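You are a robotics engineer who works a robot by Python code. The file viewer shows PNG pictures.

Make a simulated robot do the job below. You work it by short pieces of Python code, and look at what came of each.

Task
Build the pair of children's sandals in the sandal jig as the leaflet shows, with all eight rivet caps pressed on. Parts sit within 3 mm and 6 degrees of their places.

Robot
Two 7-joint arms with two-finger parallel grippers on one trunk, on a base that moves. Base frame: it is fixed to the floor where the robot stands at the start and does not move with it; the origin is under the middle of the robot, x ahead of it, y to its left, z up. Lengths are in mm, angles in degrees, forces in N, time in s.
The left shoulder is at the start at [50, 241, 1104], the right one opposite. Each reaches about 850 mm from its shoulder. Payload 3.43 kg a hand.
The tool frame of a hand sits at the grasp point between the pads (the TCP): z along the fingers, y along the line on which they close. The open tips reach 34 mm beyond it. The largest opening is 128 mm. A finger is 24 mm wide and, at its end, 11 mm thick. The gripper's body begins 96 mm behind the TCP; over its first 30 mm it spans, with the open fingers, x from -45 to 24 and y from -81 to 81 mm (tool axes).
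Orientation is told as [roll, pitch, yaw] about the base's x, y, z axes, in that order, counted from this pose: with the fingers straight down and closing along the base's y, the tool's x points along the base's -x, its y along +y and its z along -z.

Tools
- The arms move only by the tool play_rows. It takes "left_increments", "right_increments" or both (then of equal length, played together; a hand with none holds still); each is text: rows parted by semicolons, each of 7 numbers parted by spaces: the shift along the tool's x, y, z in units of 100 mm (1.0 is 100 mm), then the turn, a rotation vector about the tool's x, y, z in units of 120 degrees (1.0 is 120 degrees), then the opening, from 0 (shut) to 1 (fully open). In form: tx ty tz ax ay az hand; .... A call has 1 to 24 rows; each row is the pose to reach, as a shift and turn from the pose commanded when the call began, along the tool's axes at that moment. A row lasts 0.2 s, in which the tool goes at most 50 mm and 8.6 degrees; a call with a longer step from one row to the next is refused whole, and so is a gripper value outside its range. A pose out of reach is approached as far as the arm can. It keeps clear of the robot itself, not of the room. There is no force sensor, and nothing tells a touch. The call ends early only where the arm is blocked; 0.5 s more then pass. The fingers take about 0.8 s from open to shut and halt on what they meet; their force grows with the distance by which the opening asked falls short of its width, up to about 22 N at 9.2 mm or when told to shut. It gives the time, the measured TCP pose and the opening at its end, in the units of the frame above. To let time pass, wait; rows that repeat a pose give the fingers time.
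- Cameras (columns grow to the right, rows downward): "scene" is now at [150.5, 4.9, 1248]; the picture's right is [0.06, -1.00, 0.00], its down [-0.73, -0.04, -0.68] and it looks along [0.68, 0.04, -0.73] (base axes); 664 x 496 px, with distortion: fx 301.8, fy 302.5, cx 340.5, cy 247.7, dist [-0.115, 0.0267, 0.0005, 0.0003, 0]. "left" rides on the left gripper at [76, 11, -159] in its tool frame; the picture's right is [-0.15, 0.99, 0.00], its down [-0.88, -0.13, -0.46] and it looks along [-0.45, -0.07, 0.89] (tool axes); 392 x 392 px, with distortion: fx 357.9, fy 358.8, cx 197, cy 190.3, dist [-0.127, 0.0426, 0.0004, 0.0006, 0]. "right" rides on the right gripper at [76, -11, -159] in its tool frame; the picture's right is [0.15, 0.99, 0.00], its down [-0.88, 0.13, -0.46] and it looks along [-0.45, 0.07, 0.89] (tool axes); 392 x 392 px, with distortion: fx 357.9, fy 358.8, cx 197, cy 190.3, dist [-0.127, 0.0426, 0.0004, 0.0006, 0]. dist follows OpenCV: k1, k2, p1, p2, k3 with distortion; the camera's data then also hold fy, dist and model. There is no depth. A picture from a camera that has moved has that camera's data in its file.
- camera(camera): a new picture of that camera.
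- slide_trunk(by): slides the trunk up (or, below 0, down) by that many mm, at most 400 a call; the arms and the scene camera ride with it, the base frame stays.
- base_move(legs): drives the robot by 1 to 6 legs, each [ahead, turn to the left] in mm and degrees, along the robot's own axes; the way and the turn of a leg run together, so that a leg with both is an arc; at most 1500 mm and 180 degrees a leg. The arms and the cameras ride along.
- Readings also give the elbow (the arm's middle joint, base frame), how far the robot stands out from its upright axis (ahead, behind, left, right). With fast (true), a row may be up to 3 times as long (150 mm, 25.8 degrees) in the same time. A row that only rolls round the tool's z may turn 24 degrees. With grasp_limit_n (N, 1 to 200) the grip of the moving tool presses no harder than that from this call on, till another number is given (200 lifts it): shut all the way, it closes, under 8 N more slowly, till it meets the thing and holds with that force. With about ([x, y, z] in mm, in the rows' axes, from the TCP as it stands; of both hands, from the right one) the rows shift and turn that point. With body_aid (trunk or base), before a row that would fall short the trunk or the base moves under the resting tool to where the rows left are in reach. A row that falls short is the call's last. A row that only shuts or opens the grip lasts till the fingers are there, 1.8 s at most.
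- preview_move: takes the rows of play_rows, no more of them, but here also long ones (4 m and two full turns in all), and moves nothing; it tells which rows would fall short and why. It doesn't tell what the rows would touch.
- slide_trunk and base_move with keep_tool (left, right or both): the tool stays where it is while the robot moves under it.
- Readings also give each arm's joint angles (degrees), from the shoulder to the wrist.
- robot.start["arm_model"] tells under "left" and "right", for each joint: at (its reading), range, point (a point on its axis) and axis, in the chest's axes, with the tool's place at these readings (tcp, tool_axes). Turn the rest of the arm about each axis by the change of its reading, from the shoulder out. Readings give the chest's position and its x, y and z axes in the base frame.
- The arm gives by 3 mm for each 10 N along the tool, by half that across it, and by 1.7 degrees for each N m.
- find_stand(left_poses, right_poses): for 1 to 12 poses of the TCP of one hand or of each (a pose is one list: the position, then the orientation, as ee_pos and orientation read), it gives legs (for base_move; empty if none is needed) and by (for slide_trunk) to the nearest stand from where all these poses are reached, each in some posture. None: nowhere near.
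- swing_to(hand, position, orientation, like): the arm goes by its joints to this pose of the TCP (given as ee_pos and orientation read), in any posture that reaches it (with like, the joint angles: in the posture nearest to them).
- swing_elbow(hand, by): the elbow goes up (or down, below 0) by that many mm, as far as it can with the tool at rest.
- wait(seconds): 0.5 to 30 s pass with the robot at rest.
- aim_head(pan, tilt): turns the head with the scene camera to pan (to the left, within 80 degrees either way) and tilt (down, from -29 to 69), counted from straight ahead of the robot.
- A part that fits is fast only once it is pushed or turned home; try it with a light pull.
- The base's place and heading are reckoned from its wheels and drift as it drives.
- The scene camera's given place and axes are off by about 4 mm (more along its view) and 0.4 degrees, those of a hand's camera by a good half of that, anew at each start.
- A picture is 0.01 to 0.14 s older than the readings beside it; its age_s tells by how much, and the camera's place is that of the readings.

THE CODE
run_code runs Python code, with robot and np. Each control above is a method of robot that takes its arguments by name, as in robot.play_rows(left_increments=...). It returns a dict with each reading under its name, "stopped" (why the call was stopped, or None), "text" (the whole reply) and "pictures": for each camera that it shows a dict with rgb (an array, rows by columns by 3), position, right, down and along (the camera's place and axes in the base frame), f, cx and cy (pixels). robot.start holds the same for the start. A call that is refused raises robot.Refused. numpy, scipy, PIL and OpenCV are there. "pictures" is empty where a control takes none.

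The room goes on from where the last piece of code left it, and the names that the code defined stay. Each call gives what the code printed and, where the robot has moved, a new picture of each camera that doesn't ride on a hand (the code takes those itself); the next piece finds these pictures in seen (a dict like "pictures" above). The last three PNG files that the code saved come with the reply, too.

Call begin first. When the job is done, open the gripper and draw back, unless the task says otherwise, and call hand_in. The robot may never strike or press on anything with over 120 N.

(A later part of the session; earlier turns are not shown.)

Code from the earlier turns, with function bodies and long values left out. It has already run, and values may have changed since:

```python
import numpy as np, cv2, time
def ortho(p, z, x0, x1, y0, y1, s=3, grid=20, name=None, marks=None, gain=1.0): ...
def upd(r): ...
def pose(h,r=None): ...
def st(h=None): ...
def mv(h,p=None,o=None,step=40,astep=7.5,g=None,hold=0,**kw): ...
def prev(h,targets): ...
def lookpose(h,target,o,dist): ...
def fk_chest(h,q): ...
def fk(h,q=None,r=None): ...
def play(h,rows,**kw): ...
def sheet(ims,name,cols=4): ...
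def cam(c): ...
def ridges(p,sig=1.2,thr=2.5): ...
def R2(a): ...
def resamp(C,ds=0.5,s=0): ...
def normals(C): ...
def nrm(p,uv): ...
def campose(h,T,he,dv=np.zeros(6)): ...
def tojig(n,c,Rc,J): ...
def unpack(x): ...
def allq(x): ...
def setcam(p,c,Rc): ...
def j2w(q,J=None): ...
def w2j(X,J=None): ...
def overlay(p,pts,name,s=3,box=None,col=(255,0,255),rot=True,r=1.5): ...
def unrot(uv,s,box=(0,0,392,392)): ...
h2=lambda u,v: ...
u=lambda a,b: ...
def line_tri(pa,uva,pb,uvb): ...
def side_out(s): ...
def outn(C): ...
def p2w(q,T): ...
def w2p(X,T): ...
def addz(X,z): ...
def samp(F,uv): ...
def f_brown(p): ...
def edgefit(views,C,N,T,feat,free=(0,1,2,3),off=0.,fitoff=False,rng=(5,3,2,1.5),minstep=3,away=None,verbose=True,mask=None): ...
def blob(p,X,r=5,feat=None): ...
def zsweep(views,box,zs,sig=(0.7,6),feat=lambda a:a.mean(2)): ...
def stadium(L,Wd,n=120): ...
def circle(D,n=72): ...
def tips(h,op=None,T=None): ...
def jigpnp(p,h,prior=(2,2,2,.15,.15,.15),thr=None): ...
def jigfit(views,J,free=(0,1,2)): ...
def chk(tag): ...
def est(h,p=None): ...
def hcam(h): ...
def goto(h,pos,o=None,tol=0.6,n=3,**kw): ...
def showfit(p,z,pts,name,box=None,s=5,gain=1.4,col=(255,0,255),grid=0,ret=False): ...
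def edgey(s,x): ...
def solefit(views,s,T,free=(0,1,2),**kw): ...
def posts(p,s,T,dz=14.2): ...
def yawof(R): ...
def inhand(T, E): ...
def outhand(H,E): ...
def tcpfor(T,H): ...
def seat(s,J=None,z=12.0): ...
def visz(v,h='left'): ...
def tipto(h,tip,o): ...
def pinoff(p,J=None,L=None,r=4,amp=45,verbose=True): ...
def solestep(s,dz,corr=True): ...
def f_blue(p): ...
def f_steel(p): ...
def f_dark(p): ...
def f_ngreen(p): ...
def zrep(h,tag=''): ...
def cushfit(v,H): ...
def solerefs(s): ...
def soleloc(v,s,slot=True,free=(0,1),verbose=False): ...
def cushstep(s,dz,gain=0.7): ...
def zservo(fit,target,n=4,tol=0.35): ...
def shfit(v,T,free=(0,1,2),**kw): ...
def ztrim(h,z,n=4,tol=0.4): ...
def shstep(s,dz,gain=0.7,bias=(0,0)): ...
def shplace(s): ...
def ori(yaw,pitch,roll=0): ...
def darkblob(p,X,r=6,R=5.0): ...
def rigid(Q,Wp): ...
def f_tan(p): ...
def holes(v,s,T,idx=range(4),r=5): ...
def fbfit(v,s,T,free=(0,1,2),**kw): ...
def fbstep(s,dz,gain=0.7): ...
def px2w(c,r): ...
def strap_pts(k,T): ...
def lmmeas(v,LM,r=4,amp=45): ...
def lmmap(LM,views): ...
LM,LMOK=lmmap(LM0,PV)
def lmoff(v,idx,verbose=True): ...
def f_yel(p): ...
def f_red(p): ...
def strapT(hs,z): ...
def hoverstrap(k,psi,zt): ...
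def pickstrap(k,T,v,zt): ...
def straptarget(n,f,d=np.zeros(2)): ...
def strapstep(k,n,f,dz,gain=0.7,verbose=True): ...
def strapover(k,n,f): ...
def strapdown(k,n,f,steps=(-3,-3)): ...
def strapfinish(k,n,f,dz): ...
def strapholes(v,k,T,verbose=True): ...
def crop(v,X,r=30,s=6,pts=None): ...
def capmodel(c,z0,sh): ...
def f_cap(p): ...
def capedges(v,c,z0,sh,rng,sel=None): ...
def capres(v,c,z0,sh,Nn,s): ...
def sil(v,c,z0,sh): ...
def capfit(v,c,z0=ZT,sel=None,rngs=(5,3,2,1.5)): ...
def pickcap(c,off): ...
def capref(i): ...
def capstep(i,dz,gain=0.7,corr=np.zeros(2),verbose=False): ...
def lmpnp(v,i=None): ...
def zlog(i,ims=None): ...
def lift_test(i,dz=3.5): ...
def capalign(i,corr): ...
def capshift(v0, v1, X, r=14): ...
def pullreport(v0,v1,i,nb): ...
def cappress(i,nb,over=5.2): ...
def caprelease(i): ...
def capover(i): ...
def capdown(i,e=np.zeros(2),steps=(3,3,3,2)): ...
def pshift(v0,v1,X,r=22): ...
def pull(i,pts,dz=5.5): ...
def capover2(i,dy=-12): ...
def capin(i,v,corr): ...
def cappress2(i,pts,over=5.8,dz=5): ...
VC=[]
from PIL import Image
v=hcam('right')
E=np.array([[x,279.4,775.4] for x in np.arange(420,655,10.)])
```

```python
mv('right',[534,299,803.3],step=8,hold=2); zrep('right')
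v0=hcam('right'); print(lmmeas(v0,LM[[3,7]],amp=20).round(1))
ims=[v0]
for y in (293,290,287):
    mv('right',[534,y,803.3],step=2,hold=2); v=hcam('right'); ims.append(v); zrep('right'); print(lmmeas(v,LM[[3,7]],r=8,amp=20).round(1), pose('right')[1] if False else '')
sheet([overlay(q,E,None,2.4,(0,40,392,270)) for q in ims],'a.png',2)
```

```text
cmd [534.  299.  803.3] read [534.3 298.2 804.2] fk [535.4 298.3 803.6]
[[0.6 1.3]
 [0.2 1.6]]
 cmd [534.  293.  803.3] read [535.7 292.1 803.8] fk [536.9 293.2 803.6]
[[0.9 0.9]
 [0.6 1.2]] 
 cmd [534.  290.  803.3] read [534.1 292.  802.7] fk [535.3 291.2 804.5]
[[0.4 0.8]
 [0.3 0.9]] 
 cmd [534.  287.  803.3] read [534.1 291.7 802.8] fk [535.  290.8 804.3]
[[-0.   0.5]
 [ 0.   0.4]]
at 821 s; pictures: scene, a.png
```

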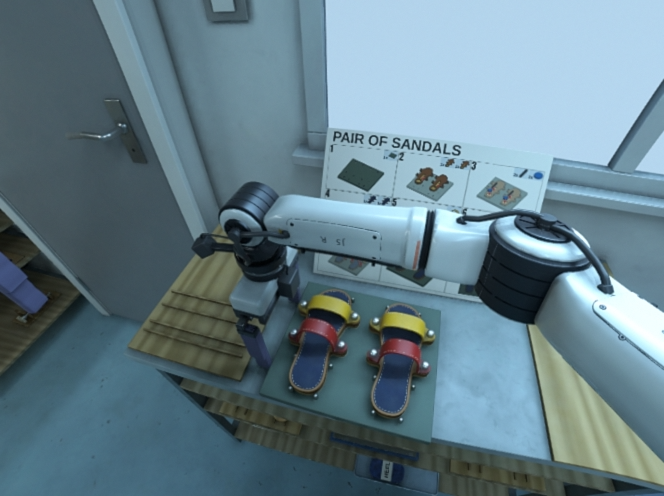

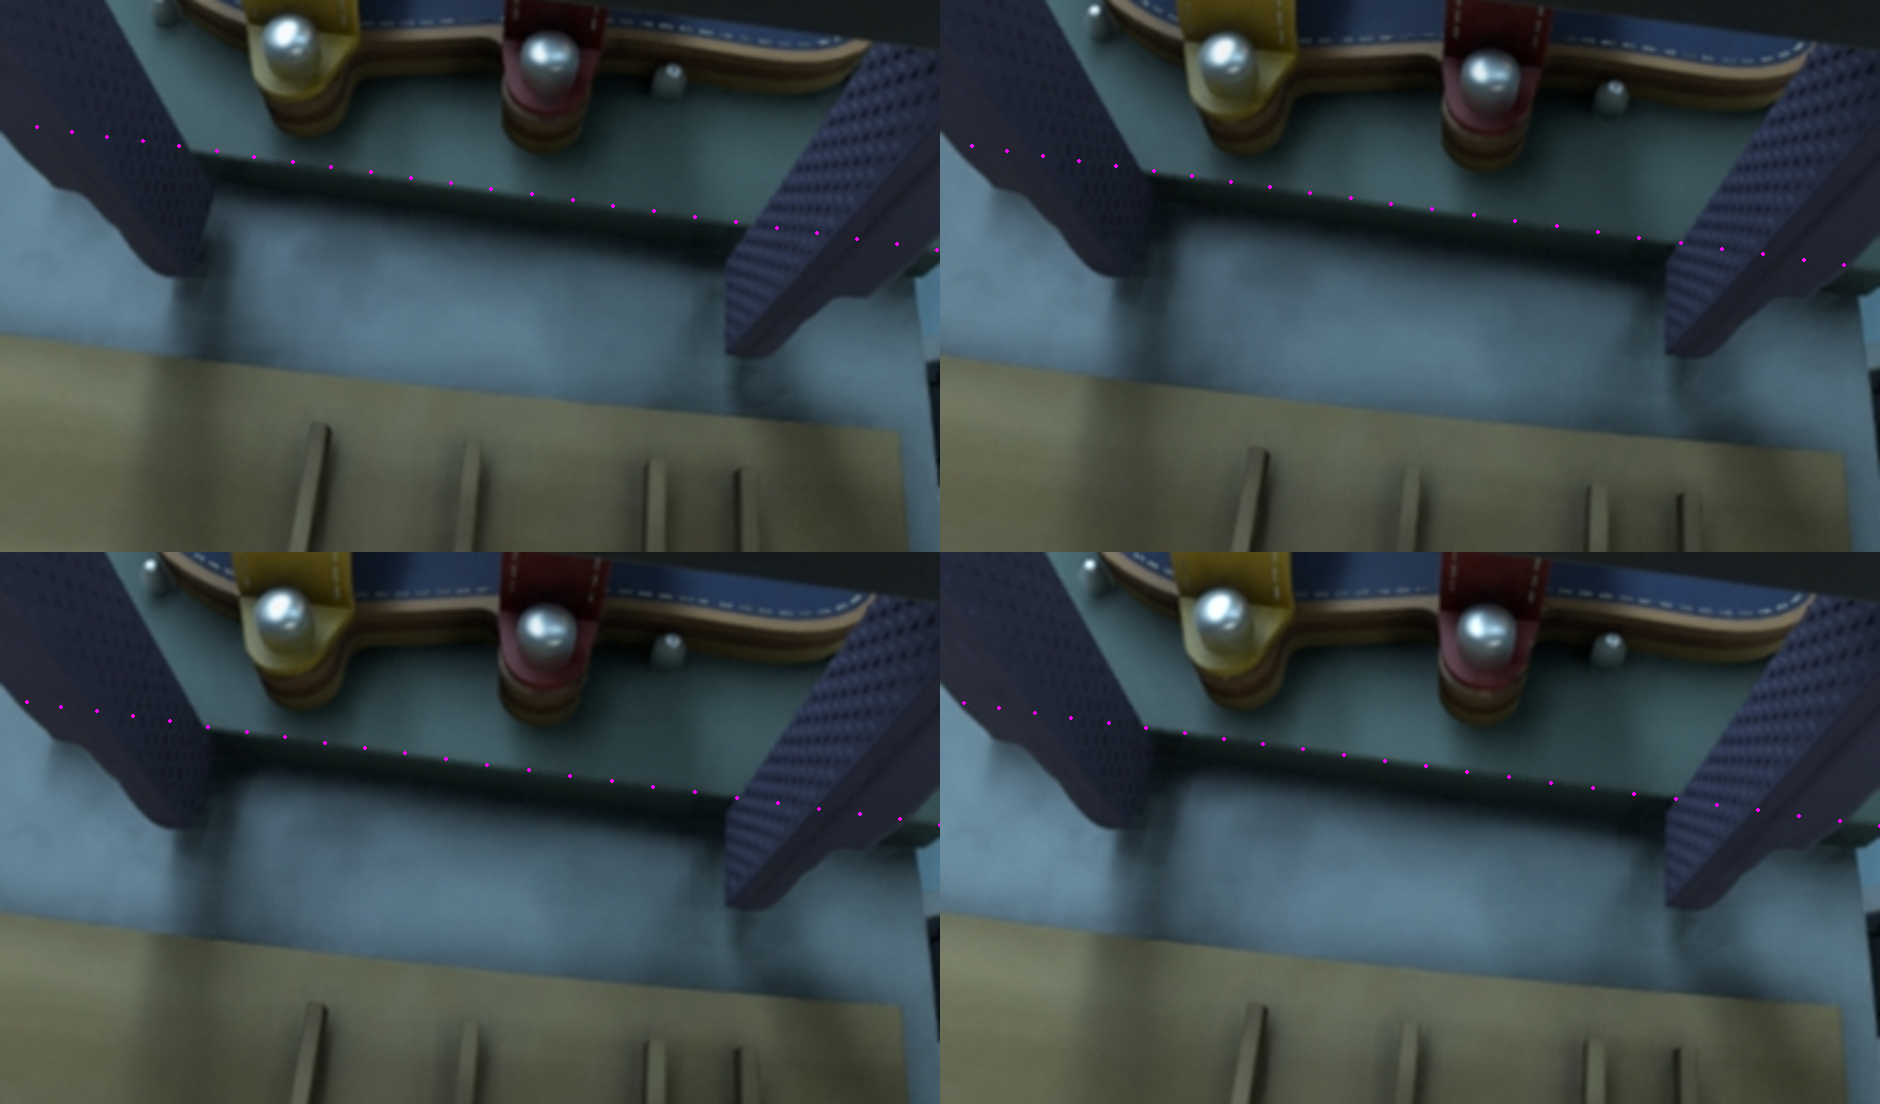

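```python
mv('right',[534,299,803.5],step=4,hold=1)
mv('right',[534,299,850],step=12); mv('right',[534,290,925],step=25)
VG=[]
for p in ([535,190,915],[535,70,915]):
    mv('right',p,[0,0,-90],step=30,hold=3); v=hcam('right'); VG.append(v); print(lmoff(v,list(range(12))).round(2))
VD=[]
for v in VG:
    d=lmoff(v,list(range(12)),False); q=dict(v); q['position']=np.array(v['position'])-np.r_[d,0]; VD.append(q)
a=ortho(VD[0],791,410,670,140,290,s=4,grid=0) if False else ortho(VD[0],791,410,670,140,290,s=4); b=ortho(VD[1],791,410,670,0,150,s=4)
Image.fromarray(np.hstack([a,b]).astype(np.uint8)).save('b.png')
for (q0,q1,X) in ((VC[1],VD[0],[520,213,791]),(VC[1],VD[0],[455,210,791]),(VC[1],VD[0],[622,208,791]),(VC[3],VD[1],[455,78,791]),(VC[3],VD[1],[622,80,791])): print(X,capshift(q0,q1,np.array(X,float),r=22))
```

```text
lm [(0, -1.3, 0.8), (1, -1.3, 0.6), (2, -1.1, 0.3), (3, -1.5, 0.5), (4, -1.3, 0.9), (5, -1.2, 0.6), (6, -1.2, 0.6), (7, -1.2, 0.0), (8, -1.2, 1.1), (9, -1.0, 0.4), (10, -0.9, 0.5), (11, -1.0, 0.3)]
[-1.19  0.55]
lm [(0, -1.1, 0.2), (2, -1.0, 0.1), (4, -1.0, -0.1), (6, -1.2, 0.1), (8, -0.9, 0.1), (10, -0.8, 0.0)]
[-0.99  0.08]
[520, 213, 791] [0.25 0.25]
[455, 210, 791] [ 0.   -0.25]
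[622, 208, 791] [0. 0.]
[455, 78, 791] [-0.25  0.  ]
[622, 80, 791] [0. 0.]
at 828 s; pictures: scene, b.png
```

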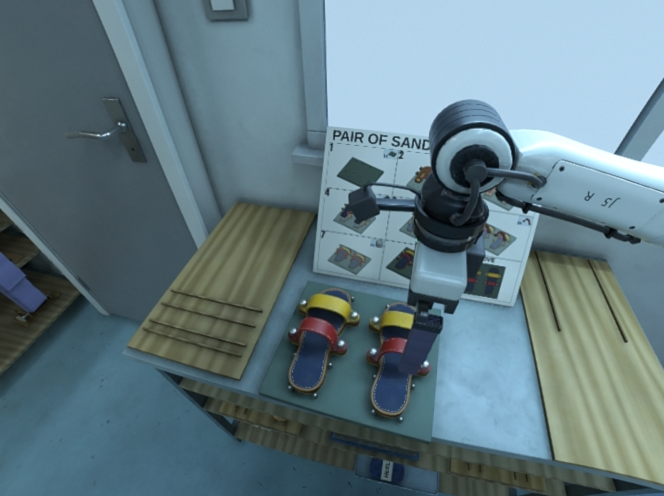

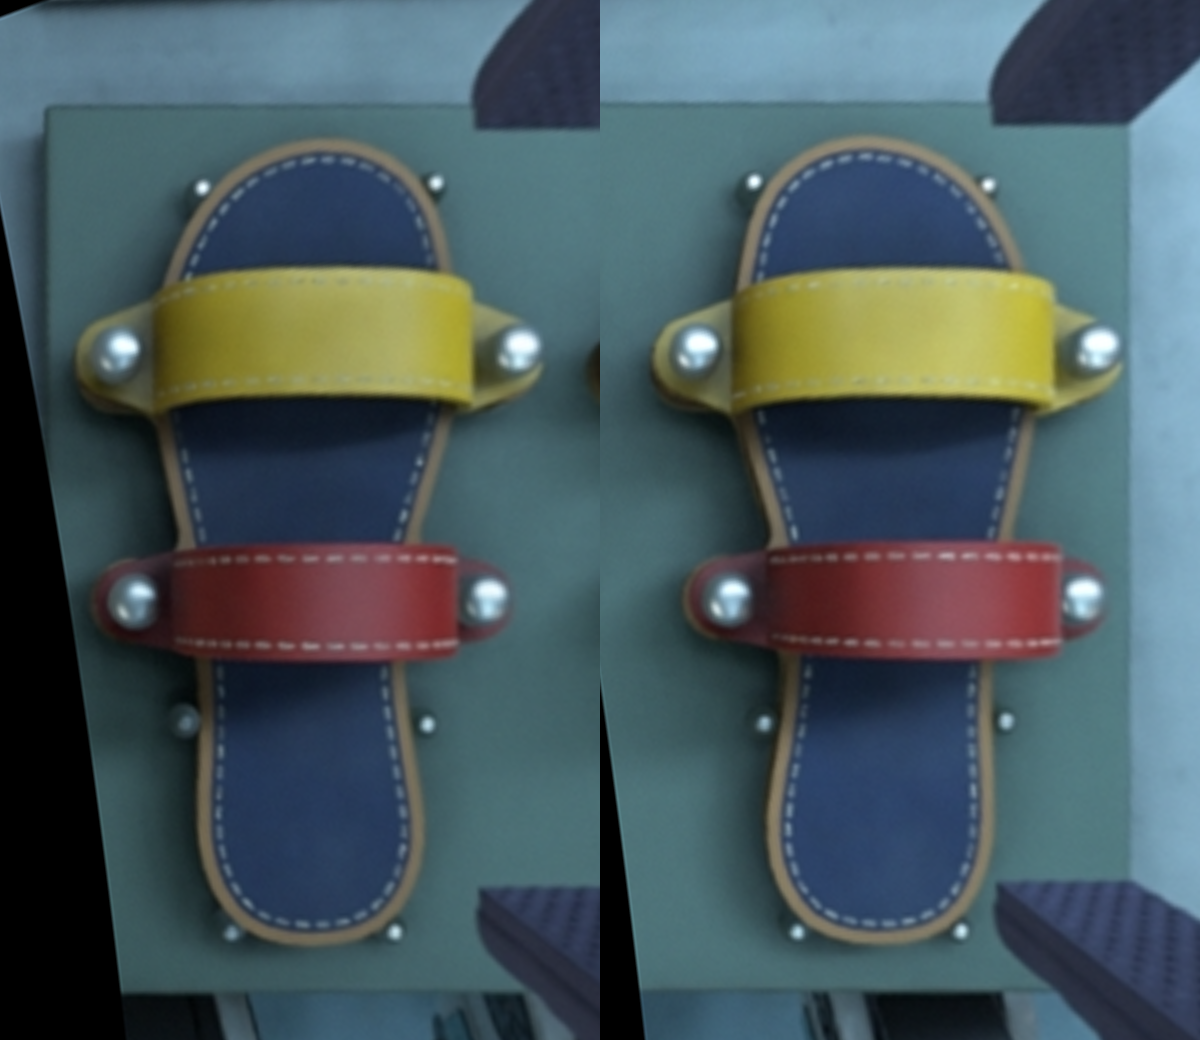

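```python
mv('right',[520,20,970],step=30)
print(prev('right',[([440,-280,1000],[0,0,-60])]))
mv('right',[440,-280,1000],[0,0,-60],step=40,g=1.0,hold=2)
r=robot.wait(seconds=2); upd(r); st()
p=cam('scene'); Image.fromarray(p['rgb'][110:460,220:560]).resize((1360,1400),Image.BICUBIC).save('a.png')
```

```text
every row is in reach
left t 833.3 [361.9, 604.5, 1000.2] [0.0, 0.1, 9.9] open 128.0 err [-0.2 -1.2 -0.1] [-0.   0.1  0. ] J [103.6, 90.2, -81.6, 109.5, 97.6, -110.7, 17.8]
right t 833.3 [443.9, -277.5, 998.9] [-0.1, 0.0, -60.0] open 128.0 err [ 3.9  2.5 -1.1] [-0.1  0.1  0. ] J [93.2, 107.1, -64.2, 136.3, -69.1, 110.1, -74.5]
at 833 s; pictures: scene, a.png
```

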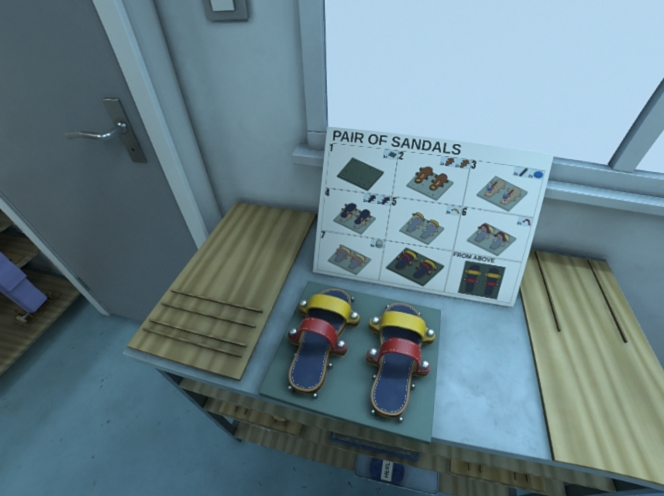

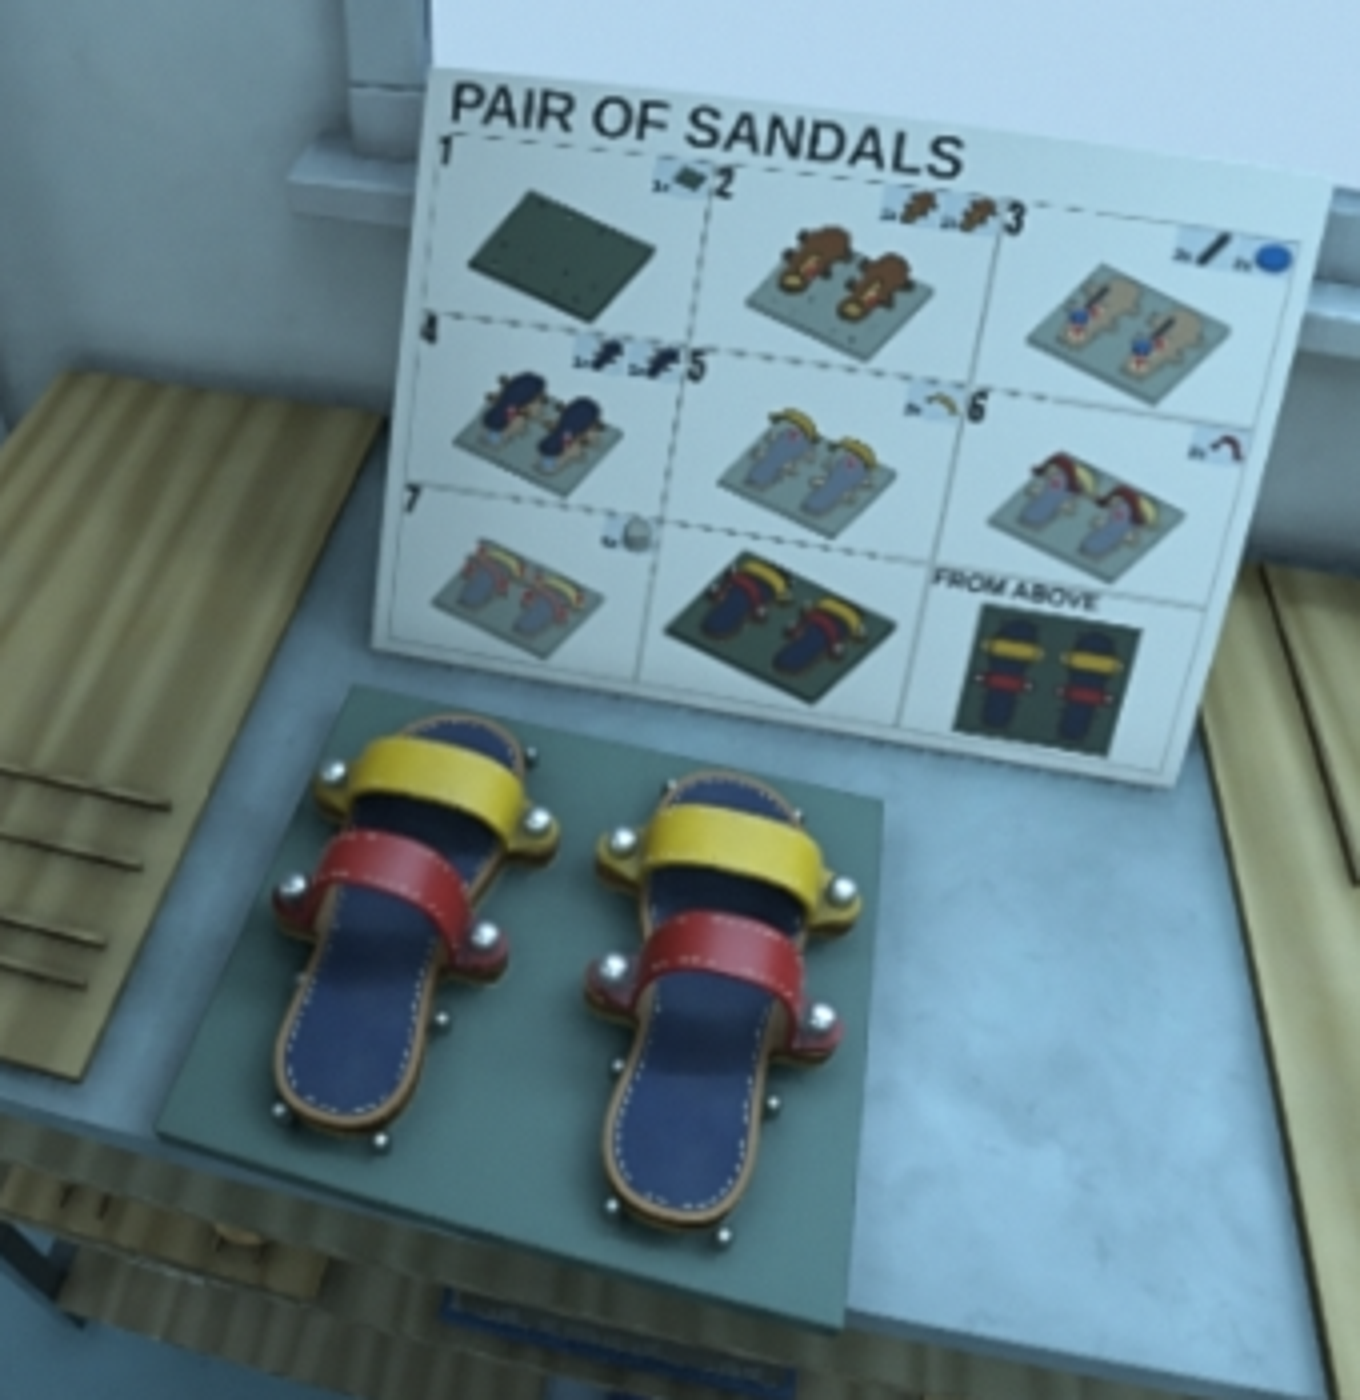

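Request:
hand_in()

```text
Handed in.
```

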